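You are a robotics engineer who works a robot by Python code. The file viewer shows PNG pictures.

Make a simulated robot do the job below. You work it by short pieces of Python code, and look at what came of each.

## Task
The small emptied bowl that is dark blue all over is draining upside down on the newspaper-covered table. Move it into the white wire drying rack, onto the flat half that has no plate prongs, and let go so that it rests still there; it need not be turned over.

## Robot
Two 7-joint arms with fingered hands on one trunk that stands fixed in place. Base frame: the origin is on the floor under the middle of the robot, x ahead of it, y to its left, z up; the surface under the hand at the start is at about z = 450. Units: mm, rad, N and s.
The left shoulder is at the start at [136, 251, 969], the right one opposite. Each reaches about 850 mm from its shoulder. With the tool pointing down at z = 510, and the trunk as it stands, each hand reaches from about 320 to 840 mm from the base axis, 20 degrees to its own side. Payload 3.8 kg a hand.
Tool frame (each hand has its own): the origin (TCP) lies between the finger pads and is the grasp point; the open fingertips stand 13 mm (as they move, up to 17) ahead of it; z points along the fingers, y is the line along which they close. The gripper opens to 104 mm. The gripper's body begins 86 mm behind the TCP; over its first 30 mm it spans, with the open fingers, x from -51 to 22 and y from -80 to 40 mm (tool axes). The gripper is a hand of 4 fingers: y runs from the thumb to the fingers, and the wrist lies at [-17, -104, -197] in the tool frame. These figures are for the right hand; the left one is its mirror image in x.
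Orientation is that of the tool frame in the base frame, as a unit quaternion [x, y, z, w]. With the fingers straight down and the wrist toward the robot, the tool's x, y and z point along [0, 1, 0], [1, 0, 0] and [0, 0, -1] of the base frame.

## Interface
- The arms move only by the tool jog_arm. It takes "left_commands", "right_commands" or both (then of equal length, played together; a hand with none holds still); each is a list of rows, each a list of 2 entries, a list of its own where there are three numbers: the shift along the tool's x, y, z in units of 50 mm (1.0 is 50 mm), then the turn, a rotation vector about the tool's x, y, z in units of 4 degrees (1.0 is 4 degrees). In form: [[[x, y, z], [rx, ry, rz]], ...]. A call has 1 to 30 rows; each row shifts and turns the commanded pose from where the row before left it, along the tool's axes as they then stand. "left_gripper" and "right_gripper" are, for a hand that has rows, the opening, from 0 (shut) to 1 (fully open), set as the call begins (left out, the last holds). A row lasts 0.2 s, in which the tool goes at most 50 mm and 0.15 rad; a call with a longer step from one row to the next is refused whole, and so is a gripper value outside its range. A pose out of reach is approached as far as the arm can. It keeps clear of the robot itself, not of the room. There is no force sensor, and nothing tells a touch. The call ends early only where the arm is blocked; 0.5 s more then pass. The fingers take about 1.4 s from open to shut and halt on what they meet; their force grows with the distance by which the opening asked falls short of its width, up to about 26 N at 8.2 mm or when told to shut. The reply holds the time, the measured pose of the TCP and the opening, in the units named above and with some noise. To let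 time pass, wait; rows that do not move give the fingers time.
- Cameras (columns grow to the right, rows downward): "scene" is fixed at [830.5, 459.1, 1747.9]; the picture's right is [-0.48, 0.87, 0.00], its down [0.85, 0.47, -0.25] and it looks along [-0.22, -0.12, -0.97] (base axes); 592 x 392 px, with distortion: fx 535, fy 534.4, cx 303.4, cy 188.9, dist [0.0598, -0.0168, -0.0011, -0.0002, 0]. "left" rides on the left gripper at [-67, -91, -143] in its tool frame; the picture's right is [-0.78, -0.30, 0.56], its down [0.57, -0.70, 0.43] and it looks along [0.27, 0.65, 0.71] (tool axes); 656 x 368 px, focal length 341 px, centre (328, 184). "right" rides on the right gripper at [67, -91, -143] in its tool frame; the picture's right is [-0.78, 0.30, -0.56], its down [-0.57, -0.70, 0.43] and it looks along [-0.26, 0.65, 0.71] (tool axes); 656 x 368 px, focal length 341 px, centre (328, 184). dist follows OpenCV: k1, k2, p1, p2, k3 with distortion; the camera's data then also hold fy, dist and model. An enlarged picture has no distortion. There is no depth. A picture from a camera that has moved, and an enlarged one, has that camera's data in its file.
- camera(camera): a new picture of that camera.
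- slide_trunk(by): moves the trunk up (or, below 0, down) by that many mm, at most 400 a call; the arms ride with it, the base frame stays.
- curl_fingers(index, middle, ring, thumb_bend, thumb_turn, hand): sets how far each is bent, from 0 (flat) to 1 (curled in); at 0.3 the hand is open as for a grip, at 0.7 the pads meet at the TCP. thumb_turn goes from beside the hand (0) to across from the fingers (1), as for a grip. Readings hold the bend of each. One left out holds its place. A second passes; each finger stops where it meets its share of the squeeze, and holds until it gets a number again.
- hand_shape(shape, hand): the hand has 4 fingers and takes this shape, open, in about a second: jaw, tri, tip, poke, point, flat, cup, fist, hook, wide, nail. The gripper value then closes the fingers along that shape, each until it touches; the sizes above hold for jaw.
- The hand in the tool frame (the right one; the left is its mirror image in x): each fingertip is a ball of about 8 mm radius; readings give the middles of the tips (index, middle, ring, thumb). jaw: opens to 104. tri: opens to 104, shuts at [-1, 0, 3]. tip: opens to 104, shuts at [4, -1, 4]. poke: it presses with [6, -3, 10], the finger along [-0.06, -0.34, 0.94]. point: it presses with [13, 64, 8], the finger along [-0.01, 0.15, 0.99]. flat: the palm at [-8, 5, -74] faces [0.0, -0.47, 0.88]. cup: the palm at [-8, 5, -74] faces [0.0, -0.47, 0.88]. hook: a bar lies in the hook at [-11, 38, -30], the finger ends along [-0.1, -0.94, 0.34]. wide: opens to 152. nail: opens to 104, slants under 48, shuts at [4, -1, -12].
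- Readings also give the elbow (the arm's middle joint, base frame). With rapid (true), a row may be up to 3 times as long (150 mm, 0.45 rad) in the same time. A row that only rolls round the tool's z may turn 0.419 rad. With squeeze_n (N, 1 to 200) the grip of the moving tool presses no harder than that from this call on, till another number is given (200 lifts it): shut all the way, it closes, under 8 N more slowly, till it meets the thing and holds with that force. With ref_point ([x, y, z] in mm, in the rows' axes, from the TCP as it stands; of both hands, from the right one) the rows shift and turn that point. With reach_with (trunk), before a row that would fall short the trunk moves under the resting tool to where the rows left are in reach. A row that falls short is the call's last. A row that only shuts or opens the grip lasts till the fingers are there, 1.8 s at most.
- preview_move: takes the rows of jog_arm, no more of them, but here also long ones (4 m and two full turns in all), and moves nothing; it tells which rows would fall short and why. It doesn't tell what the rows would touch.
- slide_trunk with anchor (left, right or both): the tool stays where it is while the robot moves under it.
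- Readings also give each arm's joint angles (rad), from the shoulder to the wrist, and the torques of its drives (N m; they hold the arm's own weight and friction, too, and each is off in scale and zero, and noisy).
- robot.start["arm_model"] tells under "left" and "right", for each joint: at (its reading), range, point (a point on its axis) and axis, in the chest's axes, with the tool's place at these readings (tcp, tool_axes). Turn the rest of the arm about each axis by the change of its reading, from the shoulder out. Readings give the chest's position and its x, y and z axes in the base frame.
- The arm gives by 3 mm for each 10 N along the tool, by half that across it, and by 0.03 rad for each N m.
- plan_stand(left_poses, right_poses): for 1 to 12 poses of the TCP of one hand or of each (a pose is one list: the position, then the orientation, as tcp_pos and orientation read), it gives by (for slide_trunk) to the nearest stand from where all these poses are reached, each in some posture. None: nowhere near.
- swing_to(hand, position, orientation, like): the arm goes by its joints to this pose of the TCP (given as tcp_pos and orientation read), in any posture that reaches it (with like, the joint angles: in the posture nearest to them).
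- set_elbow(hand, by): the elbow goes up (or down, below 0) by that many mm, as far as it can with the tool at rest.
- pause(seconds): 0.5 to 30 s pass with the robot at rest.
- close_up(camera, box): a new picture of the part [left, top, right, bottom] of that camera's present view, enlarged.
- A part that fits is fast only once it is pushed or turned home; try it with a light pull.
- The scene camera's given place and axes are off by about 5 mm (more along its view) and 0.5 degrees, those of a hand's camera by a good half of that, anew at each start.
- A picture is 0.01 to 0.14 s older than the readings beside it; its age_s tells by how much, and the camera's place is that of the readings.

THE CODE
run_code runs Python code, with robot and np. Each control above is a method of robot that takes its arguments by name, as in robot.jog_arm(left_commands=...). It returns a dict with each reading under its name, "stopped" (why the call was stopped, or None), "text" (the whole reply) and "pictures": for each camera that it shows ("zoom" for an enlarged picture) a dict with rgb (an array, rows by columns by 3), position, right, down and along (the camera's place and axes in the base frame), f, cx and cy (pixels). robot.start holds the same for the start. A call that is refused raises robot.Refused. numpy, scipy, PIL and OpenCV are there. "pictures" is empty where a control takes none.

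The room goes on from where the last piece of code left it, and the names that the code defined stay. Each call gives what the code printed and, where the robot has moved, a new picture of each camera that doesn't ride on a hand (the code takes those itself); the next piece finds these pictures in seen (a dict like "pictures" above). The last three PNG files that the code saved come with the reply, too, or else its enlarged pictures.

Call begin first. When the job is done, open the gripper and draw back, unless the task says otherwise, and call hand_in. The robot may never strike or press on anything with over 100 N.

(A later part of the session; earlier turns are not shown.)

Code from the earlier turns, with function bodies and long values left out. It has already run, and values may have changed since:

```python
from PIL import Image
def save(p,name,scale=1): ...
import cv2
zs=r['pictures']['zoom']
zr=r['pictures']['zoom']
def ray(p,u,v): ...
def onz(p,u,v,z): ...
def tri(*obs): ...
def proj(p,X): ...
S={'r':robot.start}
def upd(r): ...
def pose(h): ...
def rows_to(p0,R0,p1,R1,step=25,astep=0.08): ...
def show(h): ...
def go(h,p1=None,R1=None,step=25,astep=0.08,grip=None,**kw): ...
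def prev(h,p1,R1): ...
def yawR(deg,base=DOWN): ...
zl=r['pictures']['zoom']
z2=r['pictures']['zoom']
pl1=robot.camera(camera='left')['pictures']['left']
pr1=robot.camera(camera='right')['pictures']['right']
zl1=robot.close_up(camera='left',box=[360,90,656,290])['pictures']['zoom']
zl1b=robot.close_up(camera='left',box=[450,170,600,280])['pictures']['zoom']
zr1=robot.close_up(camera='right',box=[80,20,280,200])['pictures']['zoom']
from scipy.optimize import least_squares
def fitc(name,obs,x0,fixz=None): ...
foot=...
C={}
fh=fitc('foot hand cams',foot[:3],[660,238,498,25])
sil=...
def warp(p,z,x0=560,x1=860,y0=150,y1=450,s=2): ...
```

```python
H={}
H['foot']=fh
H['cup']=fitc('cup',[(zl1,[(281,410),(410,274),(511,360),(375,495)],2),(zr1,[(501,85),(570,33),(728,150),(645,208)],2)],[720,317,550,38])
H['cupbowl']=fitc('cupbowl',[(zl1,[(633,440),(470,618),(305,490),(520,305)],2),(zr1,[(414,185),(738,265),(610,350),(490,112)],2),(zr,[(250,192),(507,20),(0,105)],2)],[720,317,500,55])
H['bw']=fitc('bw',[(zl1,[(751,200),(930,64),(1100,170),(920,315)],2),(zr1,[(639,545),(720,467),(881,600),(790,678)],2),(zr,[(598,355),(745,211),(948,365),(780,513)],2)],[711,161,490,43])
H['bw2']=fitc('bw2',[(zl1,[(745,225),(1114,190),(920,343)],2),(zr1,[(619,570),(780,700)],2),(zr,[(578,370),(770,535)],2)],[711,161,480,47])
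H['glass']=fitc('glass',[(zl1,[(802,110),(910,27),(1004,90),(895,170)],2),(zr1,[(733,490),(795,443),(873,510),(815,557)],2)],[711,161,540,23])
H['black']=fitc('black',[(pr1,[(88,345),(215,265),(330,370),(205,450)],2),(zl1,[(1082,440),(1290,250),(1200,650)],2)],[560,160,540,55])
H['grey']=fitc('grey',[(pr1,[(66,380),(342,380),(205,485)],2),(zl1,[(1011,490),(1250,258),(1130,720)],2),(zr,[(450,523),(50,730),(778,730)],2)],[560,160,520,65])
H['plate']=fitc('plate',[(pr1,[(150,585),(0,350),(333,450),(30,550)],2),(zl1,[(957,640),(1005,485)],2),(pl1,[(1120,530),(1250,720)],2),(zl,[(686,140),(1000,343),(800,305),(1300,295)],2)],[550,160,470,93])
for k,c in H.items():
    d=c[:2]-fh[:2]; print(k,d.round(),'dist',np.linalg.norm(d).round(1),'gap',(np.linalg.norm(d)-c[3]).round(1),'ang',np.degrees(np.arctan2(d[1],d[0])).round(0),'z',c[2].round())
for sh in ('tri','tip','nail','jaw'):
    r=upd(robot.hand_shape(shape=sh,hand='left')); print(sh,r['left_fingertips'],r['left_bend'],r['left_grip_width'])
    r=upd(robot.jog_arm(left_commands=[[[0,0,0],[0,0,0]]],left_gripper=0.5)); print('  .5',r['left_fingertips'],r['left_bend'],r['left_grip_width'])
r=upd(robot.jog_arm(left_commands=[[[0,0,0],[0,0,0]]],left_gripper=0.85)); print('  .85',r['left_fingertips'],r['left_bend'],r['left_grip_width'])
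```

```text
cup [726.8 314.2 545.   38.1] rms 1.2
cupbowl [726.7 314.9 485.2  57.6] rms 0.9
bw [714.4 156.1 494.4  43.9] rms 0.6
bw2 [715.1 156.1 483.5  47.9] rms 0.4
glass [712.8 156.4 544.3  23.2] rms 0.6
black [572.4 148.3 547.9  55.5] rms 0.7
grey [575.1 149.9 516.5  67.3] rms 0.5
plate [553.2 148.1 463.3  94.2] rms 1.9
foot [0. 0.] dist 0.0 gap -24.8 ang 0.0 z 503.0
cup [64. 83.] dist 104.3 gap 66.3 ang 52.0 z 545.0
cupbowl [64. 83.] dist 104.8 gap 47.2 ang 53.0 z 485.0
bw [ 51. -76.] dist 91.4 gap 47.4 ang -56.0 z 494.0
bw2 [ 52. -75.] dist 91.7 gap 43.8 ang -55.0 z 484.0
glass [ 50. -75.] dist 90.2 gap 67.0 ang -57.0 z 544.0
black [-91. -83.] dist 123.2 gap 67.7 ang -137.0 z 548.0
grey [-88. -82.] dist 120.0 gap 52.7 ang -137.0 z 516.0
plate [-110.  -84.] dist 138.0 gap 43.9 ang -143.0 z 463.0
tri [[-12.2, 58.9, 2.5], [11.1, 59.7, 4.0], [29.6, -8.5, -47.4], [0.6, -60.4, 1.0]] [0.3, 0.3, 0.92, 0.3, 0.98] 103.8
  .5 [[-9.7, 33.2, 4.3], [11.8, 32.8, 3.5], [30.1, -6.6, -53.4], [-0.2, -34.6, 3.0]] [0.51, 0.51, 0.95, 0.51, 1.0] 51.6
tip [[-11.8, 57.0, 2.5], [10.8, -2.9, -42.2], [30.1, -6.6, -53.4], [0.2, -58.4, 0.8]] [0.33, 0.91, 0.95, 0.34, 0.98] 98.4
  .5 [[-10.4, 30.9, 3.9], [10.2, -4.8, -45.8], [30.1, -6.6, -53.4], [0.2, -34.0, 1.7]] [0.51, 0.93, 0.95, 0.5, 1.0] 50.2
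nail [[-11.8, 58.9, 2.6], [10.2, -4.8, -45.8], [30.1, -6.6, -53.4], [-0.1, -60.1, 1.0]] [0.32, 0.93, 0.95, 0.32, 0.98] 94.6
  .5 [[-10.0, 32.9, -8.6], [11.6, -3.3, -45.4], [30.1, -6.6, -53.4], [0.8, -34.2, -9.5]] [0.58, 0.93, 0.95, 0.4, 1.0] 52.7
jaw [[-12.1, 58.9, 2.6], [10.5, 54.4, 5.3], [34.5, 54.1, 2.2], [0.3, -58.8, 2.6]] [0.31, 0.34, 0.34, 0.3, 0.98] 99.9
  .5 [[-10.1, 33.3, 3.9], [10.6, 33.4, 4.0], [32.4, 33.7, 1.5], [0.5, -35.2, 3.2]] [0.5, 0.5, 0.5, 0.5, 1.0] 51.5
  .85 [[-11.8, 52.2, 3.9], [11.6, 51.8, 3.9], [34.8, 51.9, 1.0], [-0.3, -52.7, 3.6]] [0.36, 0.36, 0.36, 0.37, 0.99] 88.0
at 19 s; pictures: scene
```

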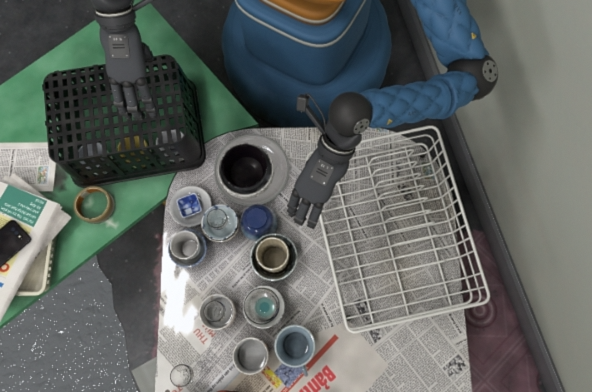

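```python
zh=robot.close_up(camera='scene',box=[275,80,385,240])['pictures']['zoom']; save(zh,'a.png',2.5)
zh2=robot.close_up(camera='scene',box=[285,85,345,135])['pictures']['zoom']; save(zh2,'b.png',2)
p,R=pose('left'); print(proj(zh2,p+R.apply([-67,-91,-143]))*2, zh2['f'])
# rack rim line: points in left cam views
a=[(zl,0,255),(zl,740,165)]; b=[(pl1,665,580),(pl1,990,732)]
for z in (565,570,575,580):
    print(z,[onz(q,u/2,v/2,z)[:2].round(1) for q,u,v in a+b],[onz(z2,u/2.5,v/2.5,z)[:2].round(1) for u,v in [(345,200),(505,880)]])
```

```text
[[348.462 364.576]] 4210.0
565 [array([636.8, 390.8]), array([501.9, 272.6]), array([664.7, 433.5]), array([540.4, 322.5])] [array([502.8, 290.9]), array([765.4, 523.5])]
570 [array([630. , 391.4]), array([497.5, 275.2]), array([662.3, 431. ]), array([539.8, 321.7])] [array([504.2, 291.6]), array([765.7, 523.2])]
575 [array([623.2, 391.9]), array([493. , 277.9]), array([659.8, 428.5]), array([539.3, 320.9])] [array([505.5, 292.3]), array([765.9, 522.9])]
580 [array([616.4, 392.5]), array([488.6, 280.6]), array([657.3, 425.9]), array([538.8, 320.1])] [array([506.9, 293. ]), array([766.2, 522.6])]
at 19 s; pictures: a.png, b.png
```

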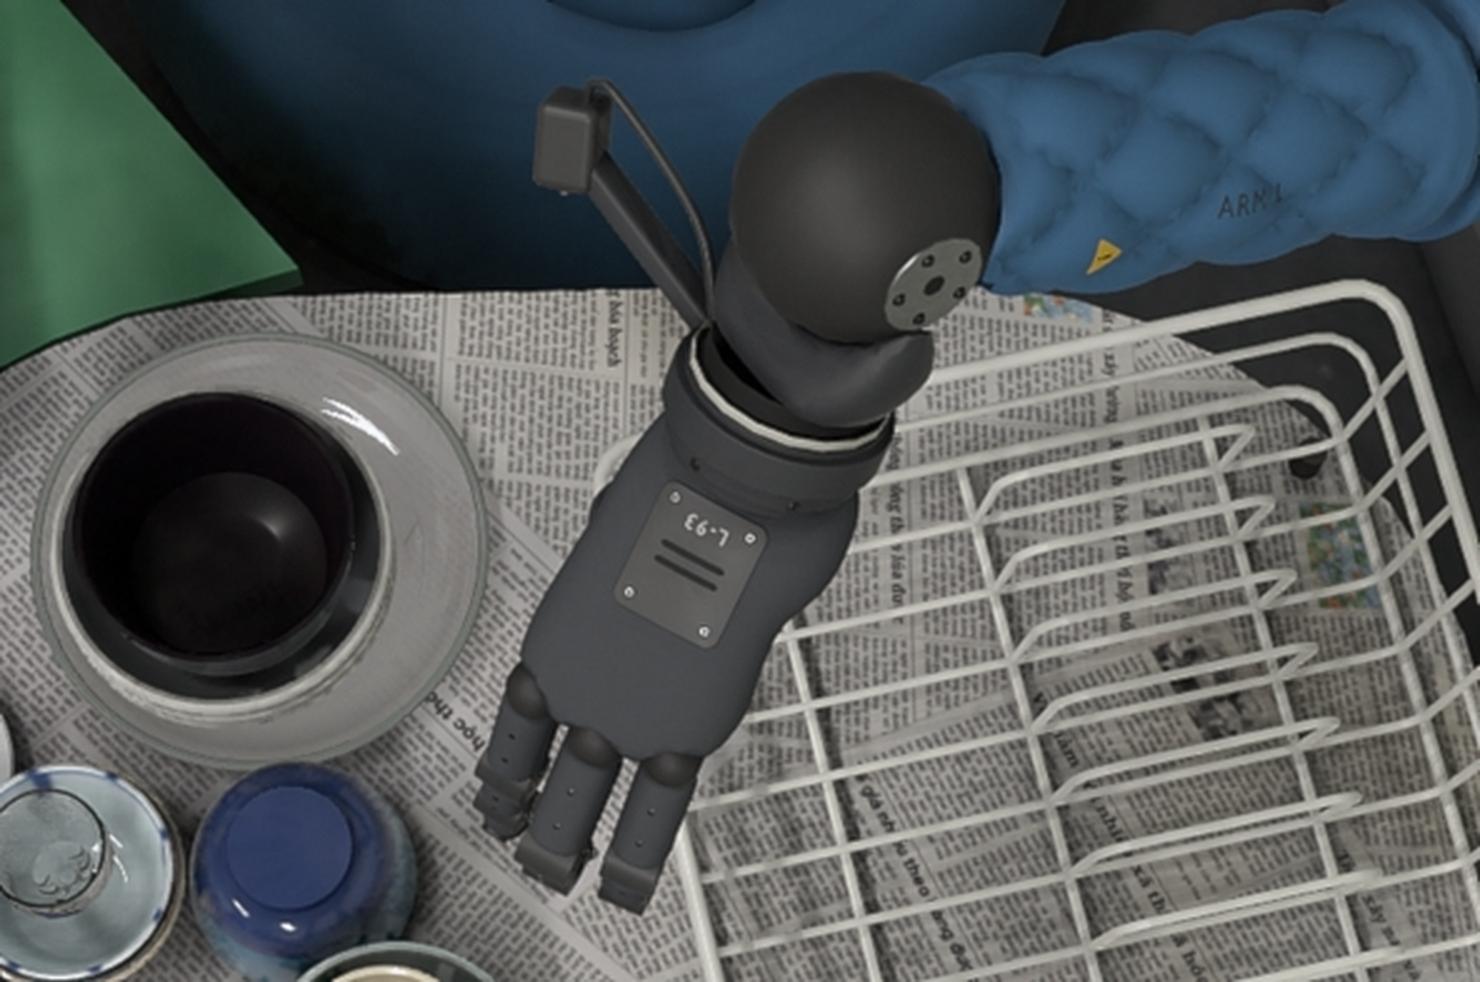

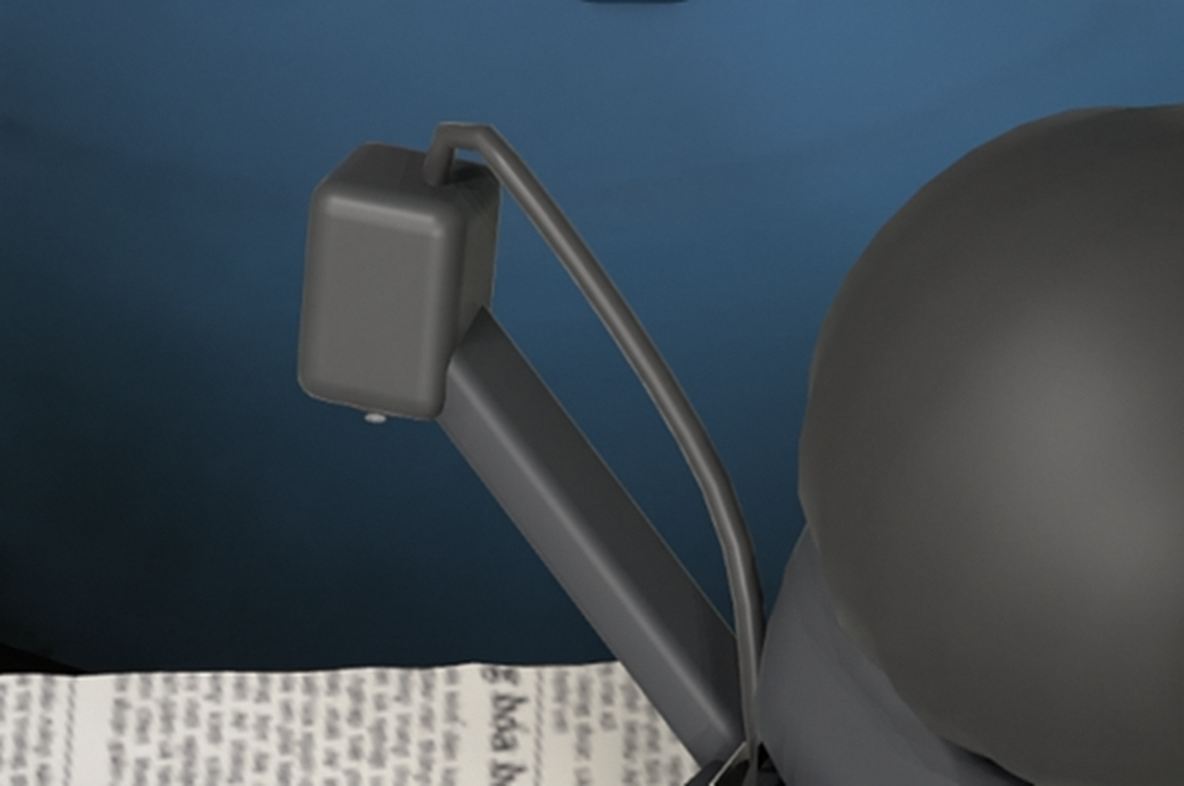

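```python
print(tri((z2,478/2.5,284/2.5),(zl,536/2,714/2)),tri((z2,492/2.5,335/2.5),(zl,402/2,700/2)))
CMD={}
def goto(h,p1=None,R1=None,step=25,astep=0.08,grip=None,fix=True,**kw):
    p0,R0=pose(h)
    if p1 is None:p1=p0
    if R1 is None:R1=R0
    r=go(h,p1,R1,step,astep,grip,**kw)
    if fix and not r['stopped']:
        p,R=pose(h)
        if np.linalg.norm(p-np.array(p1))>1.2 or (R.inv()*R1).magnitude()>0.012:
            r=go(h,p1,R1,step,astep)
    return r
goto('left',[540,500,720],yawR(25))
pl2=robot.camera(camera='left')['pictures']['left']; save(pl2,'a.png',2)
goto('left',[560,520,720],yawR(-10))
pl3=robot.camera(camera='left')['pictures']['left']; save(pl3,'b.png',2)
```

```text
(array([481.632, 360.107, 466.252]), [4.9, 4.9]) (array([505.014, 381.528, 470.137]), [4.2, 4.2])
left [541.6, 500.4, 721.0] [0.538, 0.843, -0.001, -0.001] w 88.0 elbow [153.9, 558.4, 870.6] t 21.4 stop None
left [539.5, 499.3, 718.9] [0.535, 0.845, 0.002, 0.0] w 88.0 elbow [152.8, 561.5, 871.0] t 21.8 stop None
left [560.0, 521.1, 721.1] [0.767, 0.642, -0.003, 0.002] w 88.0 elbow [159.4, 562.8, 887.7] t 23.8 stop None
left [561.9, 518.7, 720.6] [0.766, 0.642, 0.001, -0.001] w 88.0 elbow [161.1, 564.8, 889.4] t 24.6 stop None
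at 25 s; pictures: scene, a.png, b.png
```

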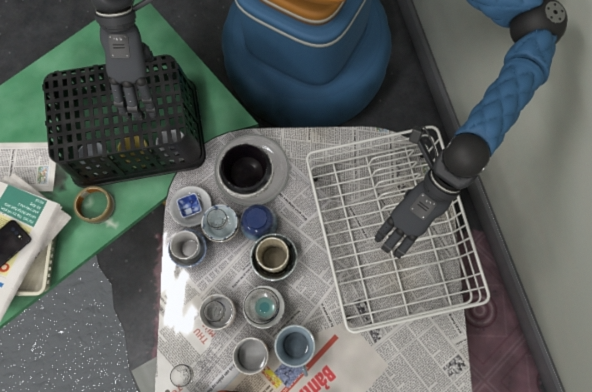

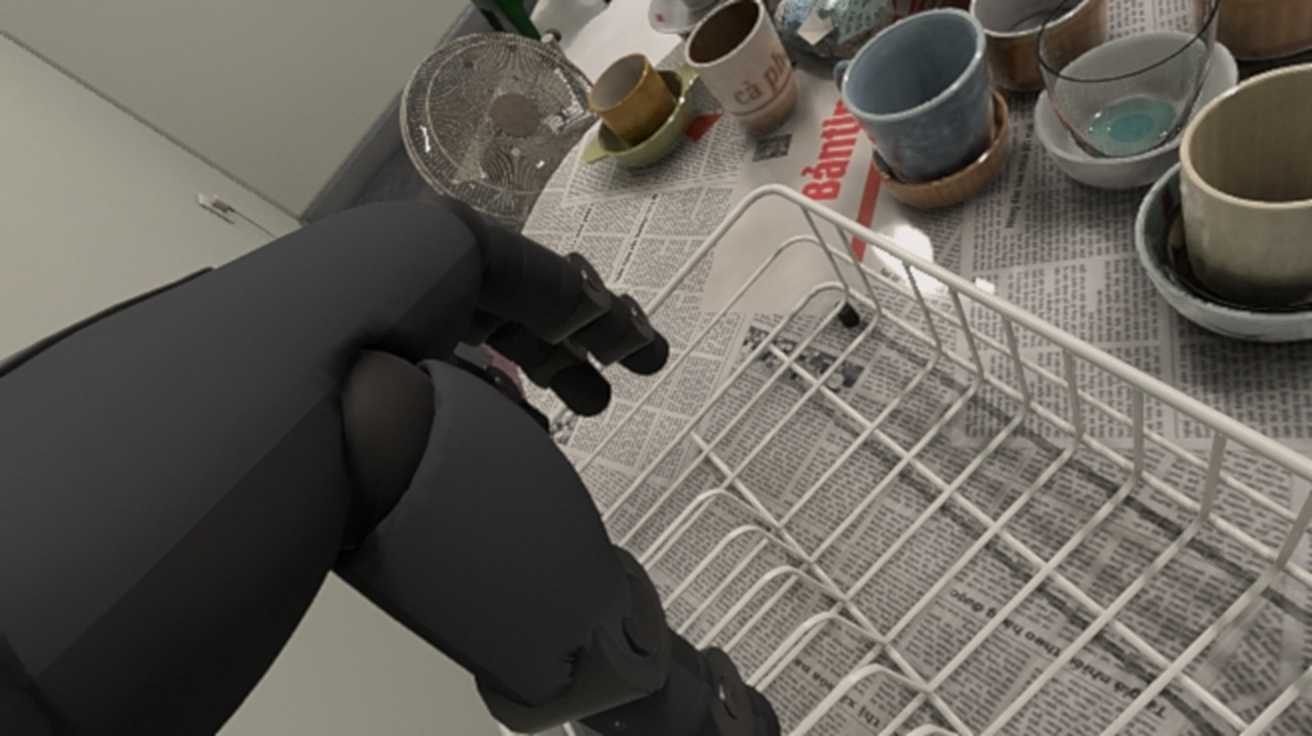

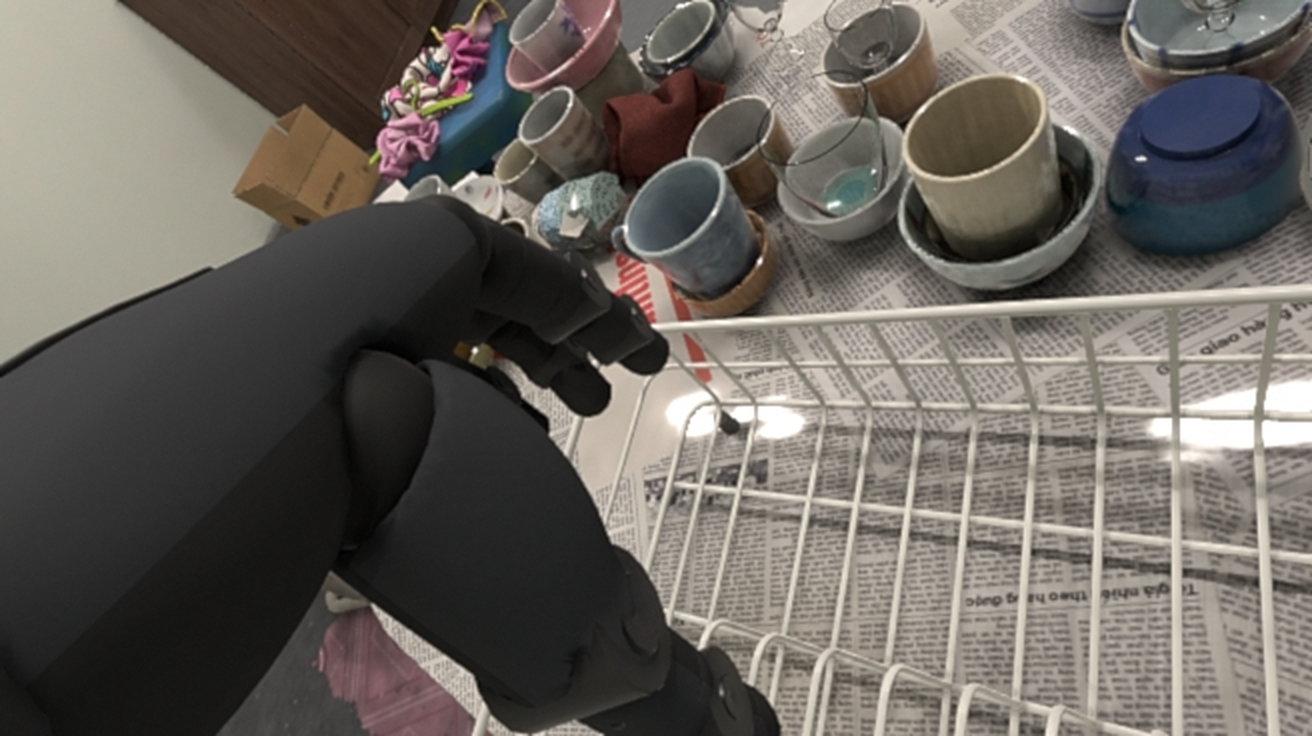

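```python
A={11:(822,386),10:(868,425),9:(906,456),8:(948,490),7:(995,526),6:(1047,568),5:(1105,616),4:(1170,668)}
B={11:(738,491),10:(809,499),9:(856,505),8:(908,511),7:(965,518),6:(1028,526),5:(1098,534),4:(1177,545)}
Z={4:(504,387),5:(517,440),6:(530,493),7:(545,548),8:(559,602),9:(573,657),10:(587,712),11:(610,806)}
for k in A:
    print(k,tri((pl2,A[k][0]/2,A[k][1]/2),(pl3,B[k][0]/2,B[k][1]/2),(z2,Z[k][0]/2.5,Z[k][1]/2.5)),onz(pl2,A[k][0]/2,A[k][1]/2,462),onz(pl3,B[k][0]/2,B[k][1]/2,462),onz(z2,Z[k][0]/2.5,Z[k][1]/2.5,462))
# wire 7 details
print('w7 corner',onz(pl3,973/2,425/2,462),onz(pl2,1075/2,452/2,462))
print('center wire',onz(pl2,885/2,641/2,460),onz(pl2,845/2,601/2,460),onz(pl2,778/2,524/2,460),onz(z2,698/2.5,514/2.5,460),onz(z2,684/2.5,460/2.5,460))
# bowl from pl3
zl3=robot.close_up(camera='left',box=[500,10,656,140])['pictures']['zoom']; save(zl3,'a.png',2)
print(tri((pl3,1200/2,115/2),(zl1b,588/2,270/2)))
```

```text
11 (array([701.574, 555.649, 466.79 ]), [4.7, 2.2, 4.1]) [703.286 552.386 462.   ] [706.961 557.749 462.   ] [699.334 559.732 462.   ]
10 (array([663.757, 523.015, 469.988]), [2.4, 1.1, 3.3]) [668.629 523.418 462.   ] [667.568 522.979 462.   ] [661.626 526.554 462.   ]
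9 (array([641.208, 503.163, 467.65 ]), [2.5, 0.9, 3.4]) [644.112 502.2   462.   ] [644.009 502.762 462.   ] [639.356 506.581 462.   ]
8 (array([618.375, 482.898, 466.041]), [2.5, 1.0, 3.5]) [619.978 481.16  462.   ] [620.531 482.123 462.   ] [616.825 486.375 462.   ]
7 (array([595.82 , 462.539, 464.542]), [2.9, 0.8, 3.7]) [596.999 459.994 462.   ] [596.99  461.743 462.   ] [594.512 466.183 462.   ]
6 (array([572.661, 441.965, 463.604]), [2.7, 0.4, 3.1]) [573.336 439.383 462.   ] [573.385 441.492 462.   ] [571.715 445.023 462.   ]
5 (array([549.537, 421.791, 462.84 ]), [2.6, 0.8, 3.3]) [549.544 419.222 462.   ] [550.126 420.95  462.   ] [549.103 425.092 462.   ]
4 (array([526.39 , 401.745, 462.448]), [2.5, 0.8, 3.2]) [526.936 399.265 462.   ] [526.06 400.94 462.  ] [526.23 404.93 462.  ]
w7 corner [633.871 420.777 462.   ] [632.192 415.297 462.   ]
center wire [539.894 525.424 460.   ] [561.994 546.668 460.   ] [611.8   588.129 460.   ] [537.231 530.433 460.   ] [514.208 510.274 460.   ]
(array([660.167, 231.5  , 507.102]), [0.4, 0.4])
at 25 s; pictures: a.png
```

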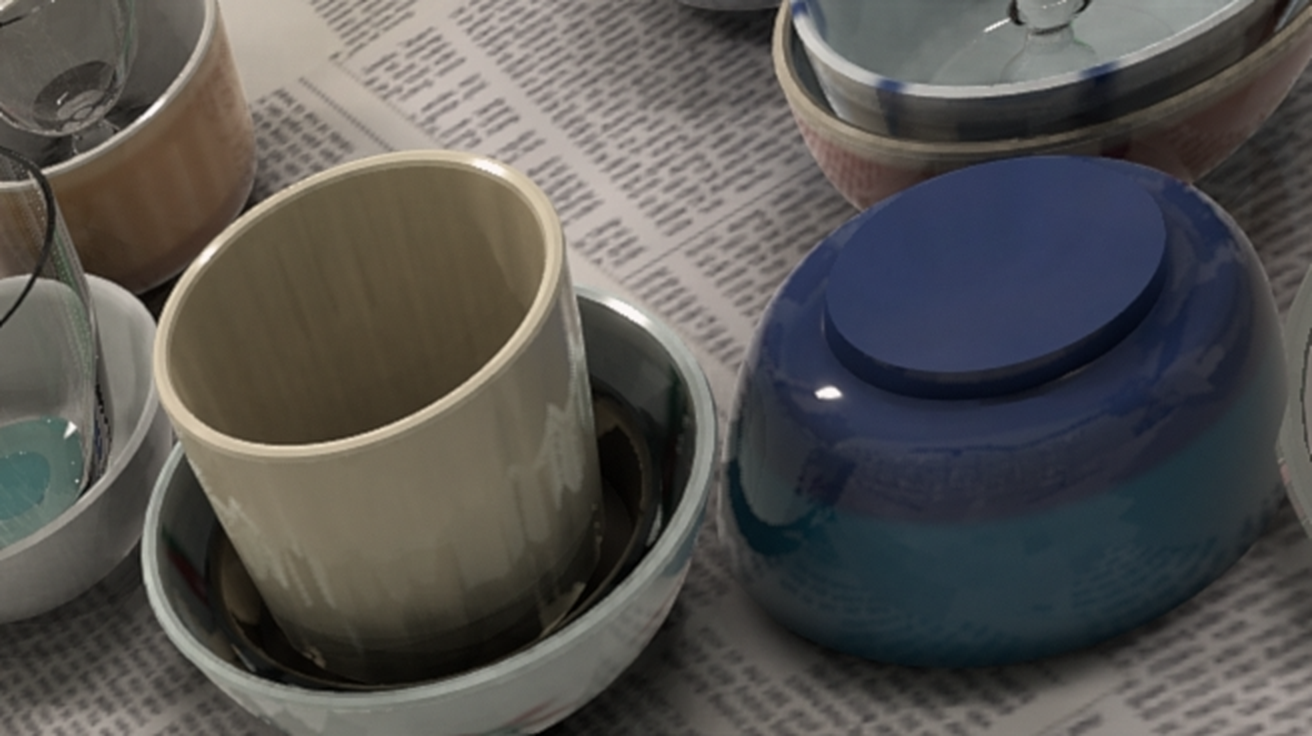

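```python
f3=(zl3,[(826,300),(1060,155),(1166,235),(950,373)],2)
fitc('foot L',[foot[0],f3],[660,238,498,25]); fa=fitc('foot all hand',foot[:3]+[f3],[660,238,498,25])
t=onz(zl3,475,373/2,fa[2]); 
for z in (495,496,497,498,499): print(z,onz(zl3,475,398/2,z),t)
for z in (436,438,440,442): fitc('rim',[(zl3,[(960,666),(800,630),(1130,630),(1230,570)],2)],[660,238,450,46],fixz=z)
upd(robot.hand_shape(shape='tri',hand='left'))
goto('left',[663,232,680],yawR(-18),grip=0.68)
print(S['r']['left_fingertips'])
goto('left',[663,232,590],yawR(-18))
pl4=robot.camera(camera='left')['pictures']['left']; save(pl4,'a.png',2)
pr4=robot.close_up(camera='right',box=[40,0,280,200])['pictures']['zoom']; save(pr4,'b.png',2)
```

```text
foot L [660.3 232.6 509.9  24.4] rms 0.2
foot all hand [661.8 230.6 505.9  24.6] rms 0.8
495 [652.808 249.594 495.   ] [650.811 251.788 505.865]
496 [652.283 250.191 496.   ] [650.811 251.788 505.865]
497 [651.759 250.787 497.   ] [650.811 251.788 505.865]
498 [651.235 251.384 498.   ] [650.811 251.788 505.865]
499 [650.711 251.98  499.   ] [650.811 251.788 505.865]
rim [664.8 226.2 436.   47.4] rms 0.1
rim [663.9 227.3 438.   47.1] rms 0.1
rim [662.9 228.5 440.   46.9] rms 0.1
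rim [661.9 229.6 442.   46.7] rms 0.1
left [660.9, 233.2, 680.5] [0.808, 0.589, 0.0, 0.0] w 69.7 elbow [326.7, 433.3, 777.9] t 29.2 stop None
left [663.0, 232.6, 679.4] [0.808, 0.59, -0.001, 0.0] w 69.7 elbow [326.8, 430.5, 779.6] t 29.8 stop None
[[-11.5, 43.4, 3.7], [11.5, 43.4, 4.3], [29.5, -7.6, -53.8], [-0.5, -43.9, 2.8]]
left [664.2, 230.8, 589.6] [0.811, 0.585, 0.003, 0.0] w 69.7 elbow [302.3, 418.7, 749.9] t 31.1 stop None
left [662.6, 231.9, 590.2] [0.811, 0.585, -0.002, 0.004] w 69.7 elbow [302.1, 421.9, 752.7] t 31.5 stop None
at 32 s; pictures: scene, a.png, b.png
```

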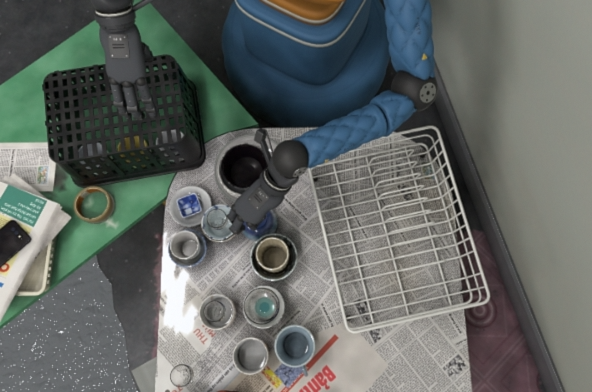

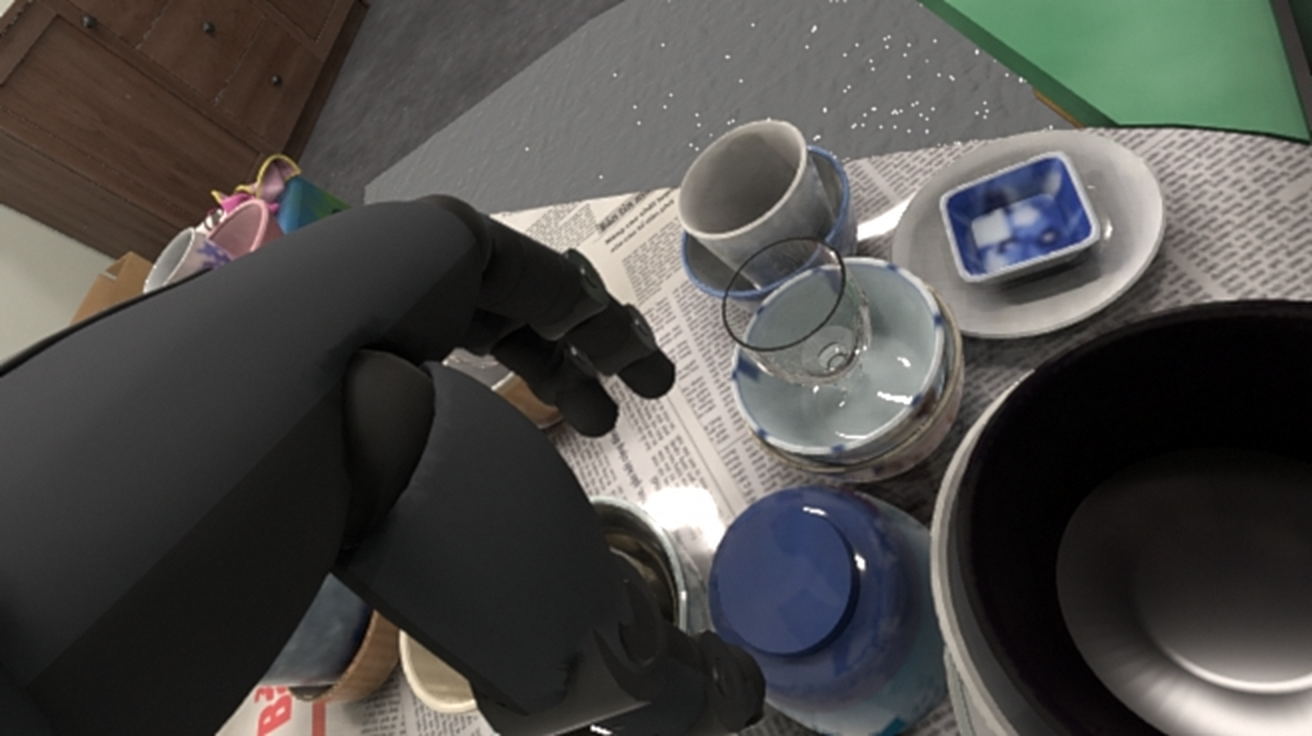

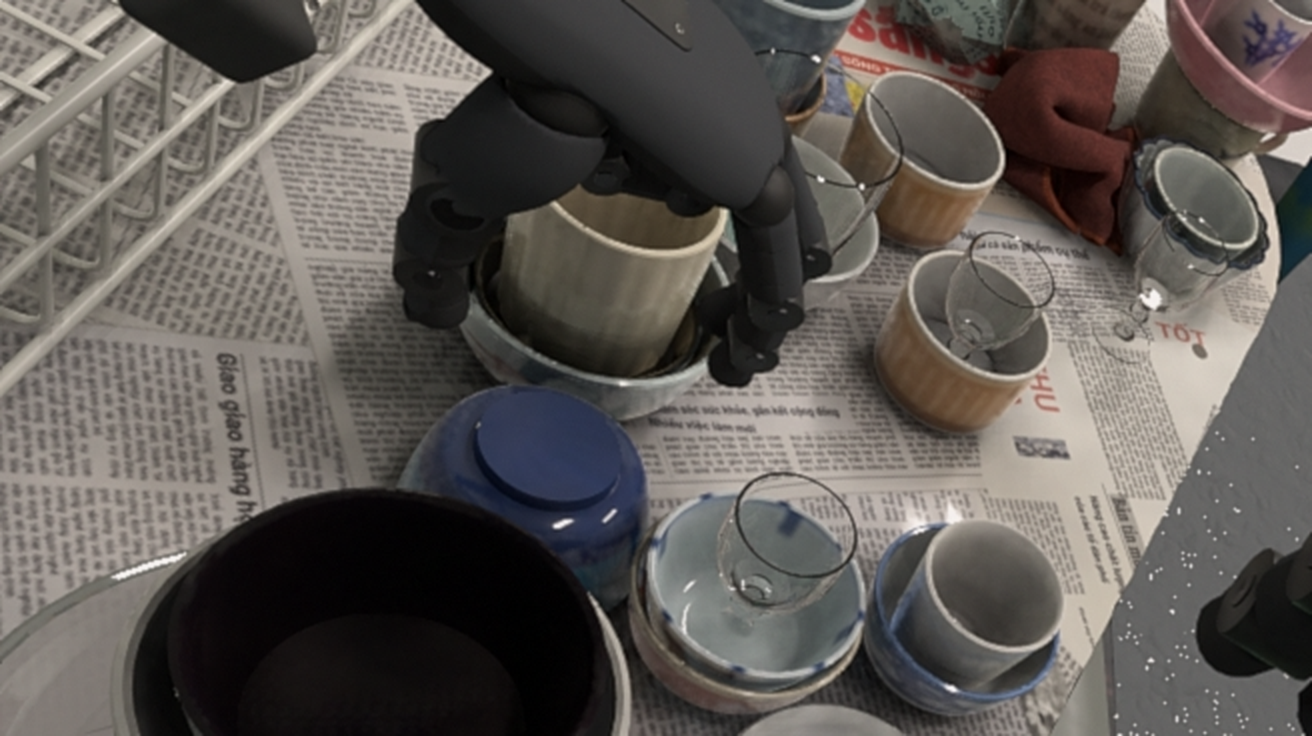

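```python
from PIL import ImageDraw
def circ(c,n=60):
    t=np.linspace(0,2*np.pi,n); return np.stack([c[0]+c[3]*np.cos(t),c[1]+c[3]*np.sin(t),np.full(n,c[2])],1)
def over(p,name,circles=(),tips=True,s=2,gain=1.0):
    a=np.asarray(p['rgb']).astype(float); a=255*(a/255)**(1/gain)
    im=Image.fromarray(a.astype(np.uint8)); im=im.resize((im.width*s,im.height*s),Image.LANCZOS); d=ImageDraw.Draw(im)
    for c in circles:
        for u,v in (proj(p,circ(c))+0.0)*s: d.ellipse([u-1,v-1,u+1,v+1],fill=(255,255,0))
    if tips:
        P,R=pose('left')
        for t in S['r']['left_fingertips']:
            X=P+R.apply(t); u,v=proj(p,X)[0]*s; rr=8*p['f']/np.dot(X-p['position'],p['along'])*s
            d.ellipse([u-rr,v-rr,u+rr,v+rr],outline=(255,0,0))
    im.save(name)
zl4=robot.close_up(camera='left',box=[250,150,500,368])['pictures']['zoom']
over(zl4,'a.png',[fa],gain=1.6); over(pr4,'b.png',[fa],gain=1.6)
f4=(pl4,[(712,590),(785,505),(853,570),(785,655)],2)
fitc('foot L',[foot[0],f3,f4],[660,238,498,25]); fitc('foot all hand',foot[:3]+[f3,f4],[660,238,498,25])
```

```text
foot L [660.  234.1 512.9  24.7] rms 1.3
foot all hand [662.  231.6 507.1  24.9] rms 2.0
at 32 s; pictures: a.png, b.png
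```

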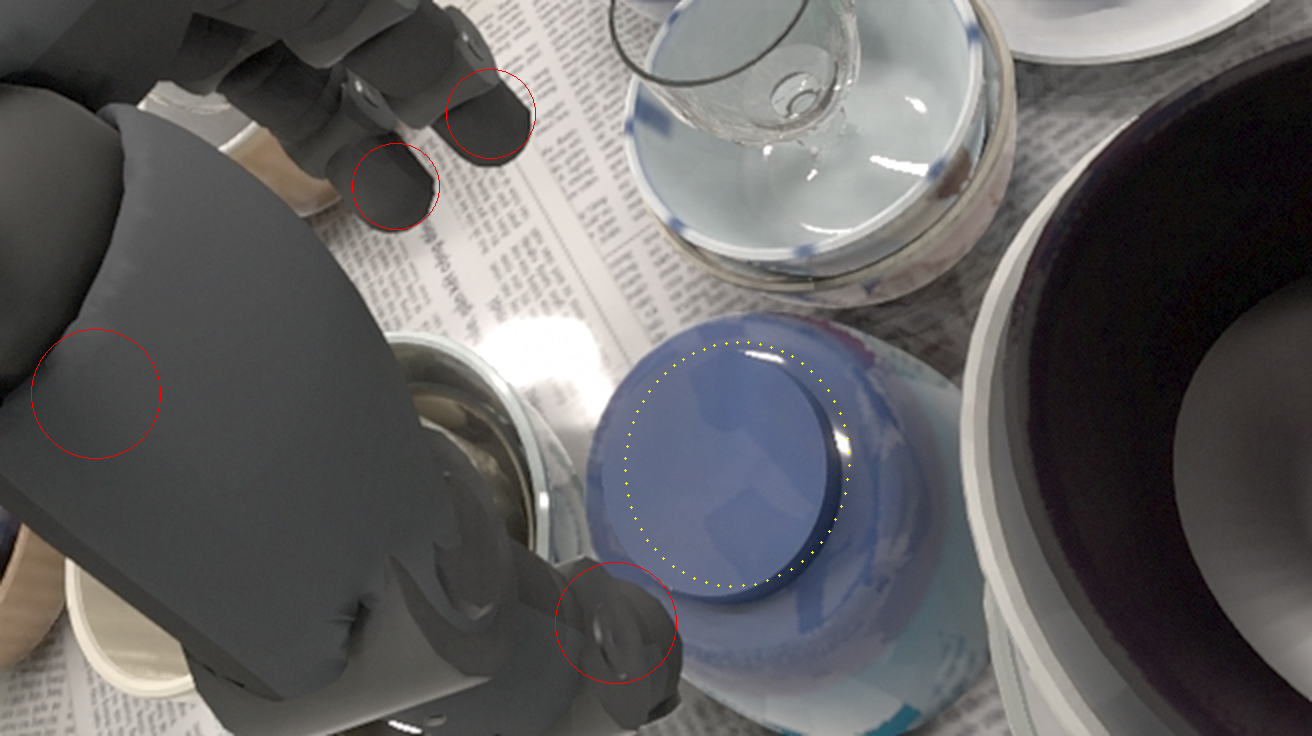

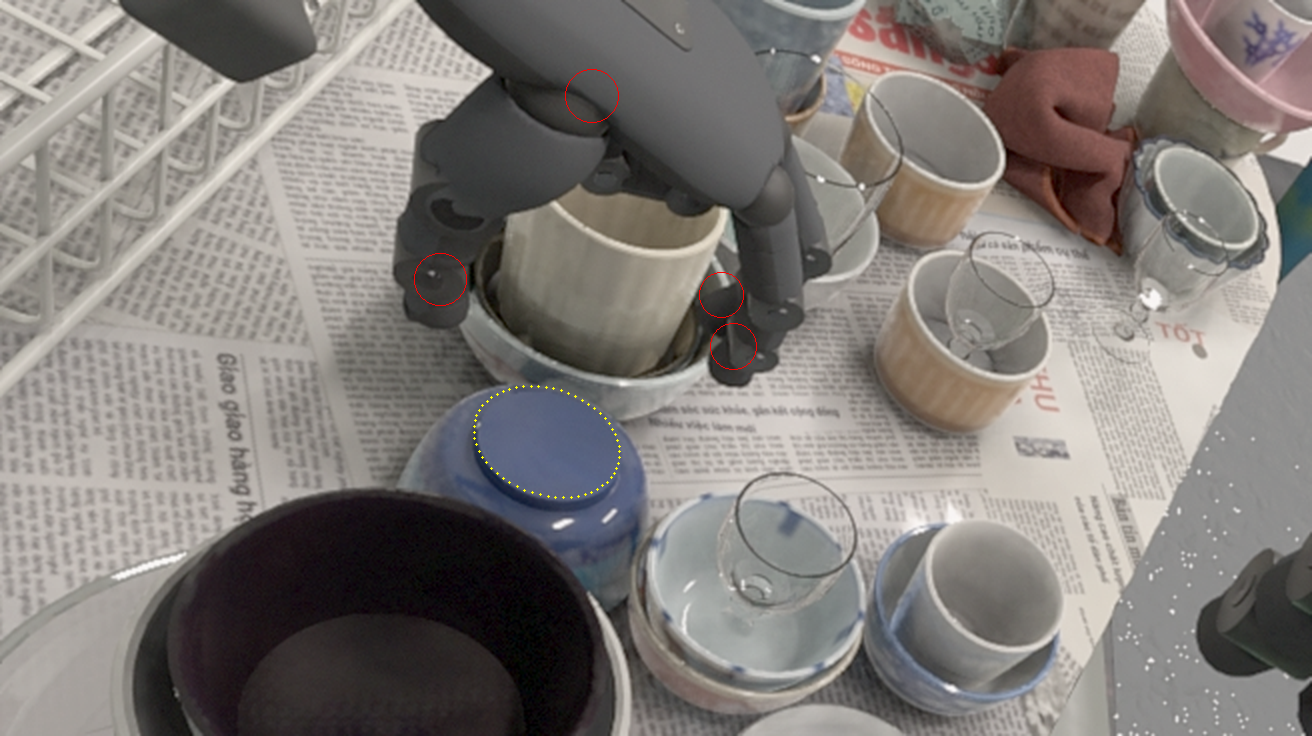

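```python
def steady(cam,box,n=4):
    ps=[robot.close_up(camera=cam,box=box)['pictures']['zoom'] for i in range(n)]
    p=dict(ps[0])
    for k in ('position','right','down','along'): p[k]=np.mean([q[k] for q in ps],0)
    p['rgb']=np.mean([np.asarray(q['rgb'],float) for q in ps],0)
    print('pos spread',np.ptp([q['position'] for q in ps],axis=0),np.ptp([q['along'] for q in ps],axis=0))
    return p
zl4=steady('left',[330,230,460,350]); over(zl4,'a.png',[],tips=False,gain=1.6)
go('left',[663,234,540],yawR(-18),step=12)
zl5=steady('left',[280,180,440,340]); over(zl5,'b.png',[],gain=1.6)
pr5=steady('right',[40,0,280,200]); over(pr5,'c.png',[],gain=1.6)
```

```text
pos spread [0. 0. 0.] [0. 0. 0.]
left [663.8, 233.4, 539.4] [0.808, 0.589, 0.001, -0.001] w 69.7 elbow [297.3, 407.8, 736.0] t 32.9 stop None
pos spread [0. 0. 0.] [0. 0. 0.]
pos spread [0. 0. 0.] [0. 0. 0.]
at 33 s; pictures: scene, a.png, b.png, c.png
```

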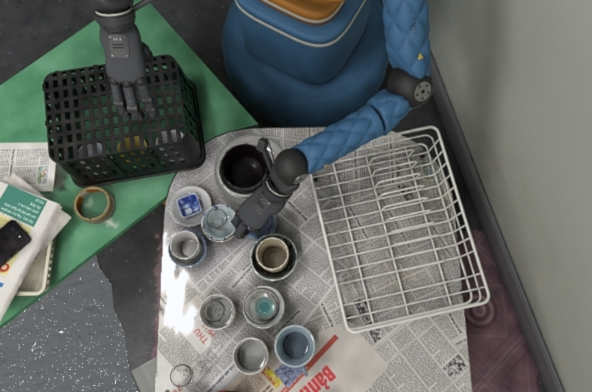

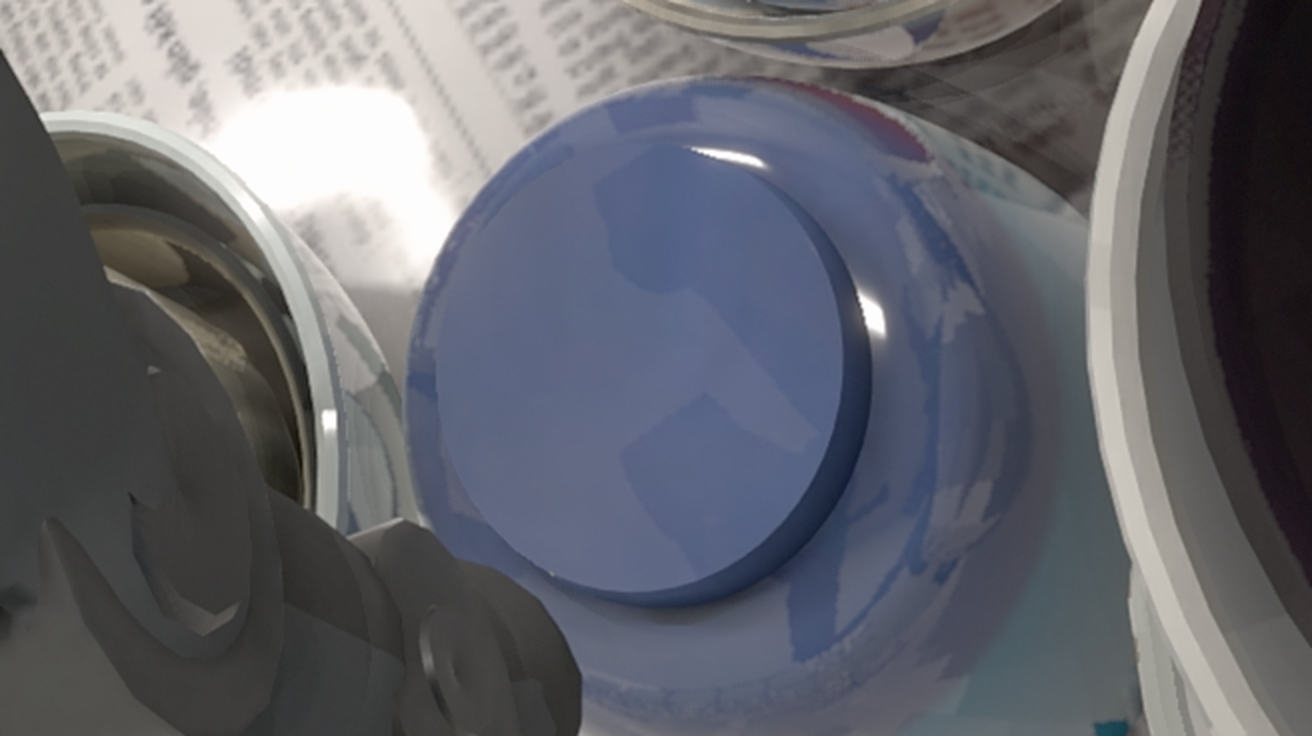

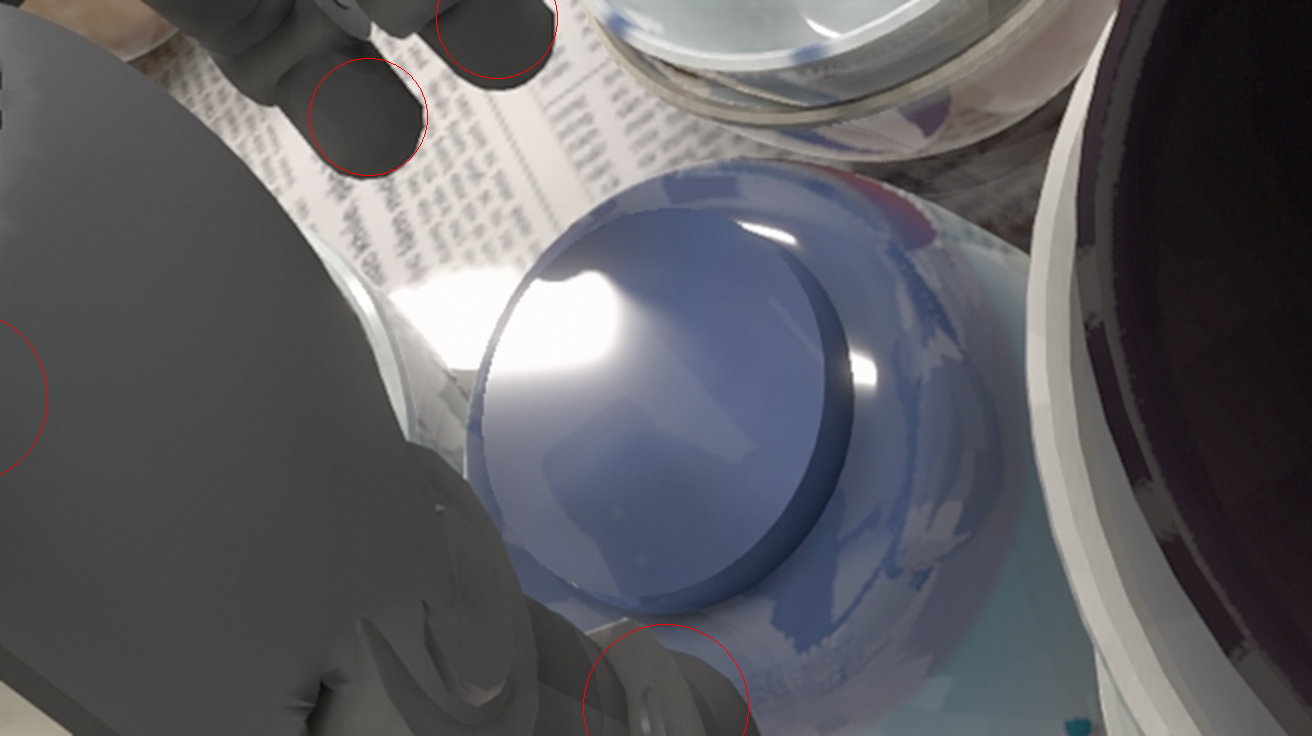

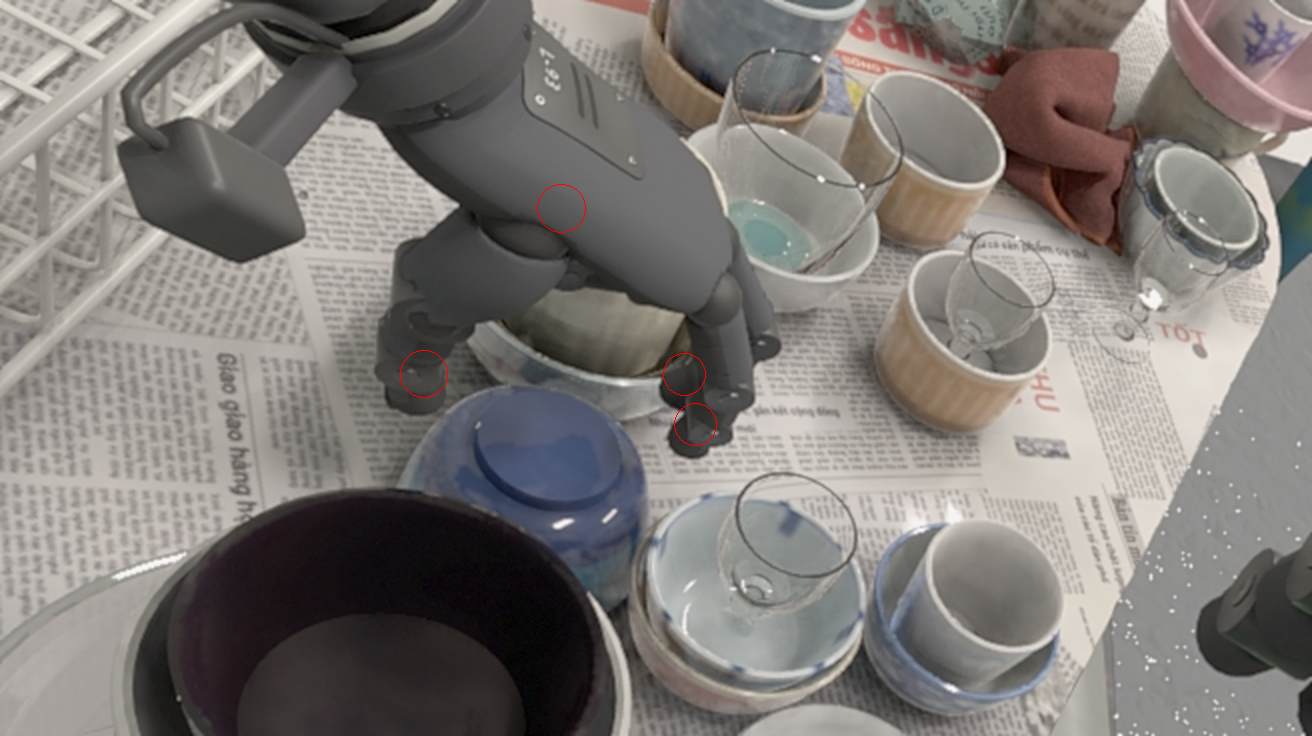

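```python
g4=(zl4,[(436,385),(680,146),(843,365),(630,592),(553,574),(780,190),(770,535),(480,230)],2)
g5=(zl5,[(483,440),(690,209),(824,390),(625,597),(575,585),(770,245),(750,550),(520,300)],2)
fitc('near',[g4,g5],[660,238,505,25])
fitc('near+far',[g4,g5,foot[0],f3],[660,238,505,25])
for z in (502,506,510,514):
    fitc('g4',[g4],[660,238,505,25],fixz=z); fitc('g5',[g5],[660,238,505,25],fixz=z); fitc('zl1b',[foot[0]],[660,238,505,25],fixz=z);fitc('zl3',[f3],[660,238,505,25],fixz=z)
    fitc('zr1',[foot[1]],[660,238,505,25],fixz=z)
```

```text
near [661.1 233.1 513.5  24.4] rms 0.6
near+far [661.2 233.3 511.9  24.5] rms 1.0
g4 [666.4 235.6 502.   25.7] rms 0.2
g5 [668.6 234.8 502.   26. ] rms 0.1
zl1b [663.8 231.8 502.   24.9] rms 0.1
zl3 [664.4 227.3 502.   24.9] rms 0.1
zr1 [663.6 232.1 502.   24.8] rms 0.3
g4 [664.5 235.  506.   25.3] rms 0.2
g5 [666.1 234.  506.   25.4] rms 0.0
zl1b [662.1 232.3 506.   24.7] rms 0.1
zl3 [662.2 230.  506.   24.6] rms 0.1
zr1 [661.8 229.9 506.   24.6] rms 0.3
g4 [662.6 234.3 510.   24.8] rms 0.2
g5 [663.6 233.1 510.   24.8] rms 0.0
zl1b [660.5 232.7 510.   24.4] rms 0.1
zl3 [659.9 232.7 510.   24.3] rms 0.1
zr1 [660.  227.6 510.   24.4] rms 0.3
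g4 [660.7 233.7 514.   24.4] rms 0.2
g5 [661.1 232.3 514.   24.3] rms 0.0
zl1b [658.9 233.1 514.   24.1] rms 0.1
zl3 [657.6 235.3 514.   24.1] rms 0.1
zr1 [658.2 225.3 514.   24.2] rms 0.3
at 33 s; pictures: none, as the robot has not moved
```

```python
go('left',[662,233,513],yawR(-18),step=8)
Z0=[[[0,0,0],[0,0,0]]]
r=upd(robot.jog_arm(left_commands=Z0,left_gripper=0.0,squeeze_n=6)); show('left'); print(r['left_fingertips'])
r=upd(robot.pause(seconds=1.0)); show('left'); print(r['left_fingertips'])
zl6=steady('left',[250,150,450,330],1); over(zl6,'a.png',[],gain=1.6)
pr6=steady('right',[90,60,220,170],1); over(pr6,'b.png',[],gain=1.6,tips=False)
```

```text
left [661.3, 233.0, 513.7] [0.808, 0.589, 0.001, -0.001] w 69.7 elbow [291.9, 401.7, 727.6] t 34.0 stop None
left [662.0, 232.1, 514.3] [0.808, 0.59, 0.002, 0.0] w 48.2 elbow [291.9, 401.7, 727.6] t 35.5 stop None
[[-10.4, 30.6, 4.6], [10.9, 36.7, 4.0], [29.5, -7.6, -53.8], [0.1, -31.8, 3.2]]
left [661.9, 232.2, 514.3] [0.808, 0.59, 0.003, 0.001] w 46.8 elbow [290.8, 403.8, 727.1] t 36.5 stop None
[[-10.5, 31.1, 3.9], [11.7, 34.4, 3.8], [30.1, -7.4, -62.1], [0.3, -29.9, 3.5]]
pos spread [0. 0. 0.] [0. 0. 0.]
pos spread [0. 0. 0.] [0. 0. 0.]
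at 37 s; pictures: scene, a.png, b.png
```

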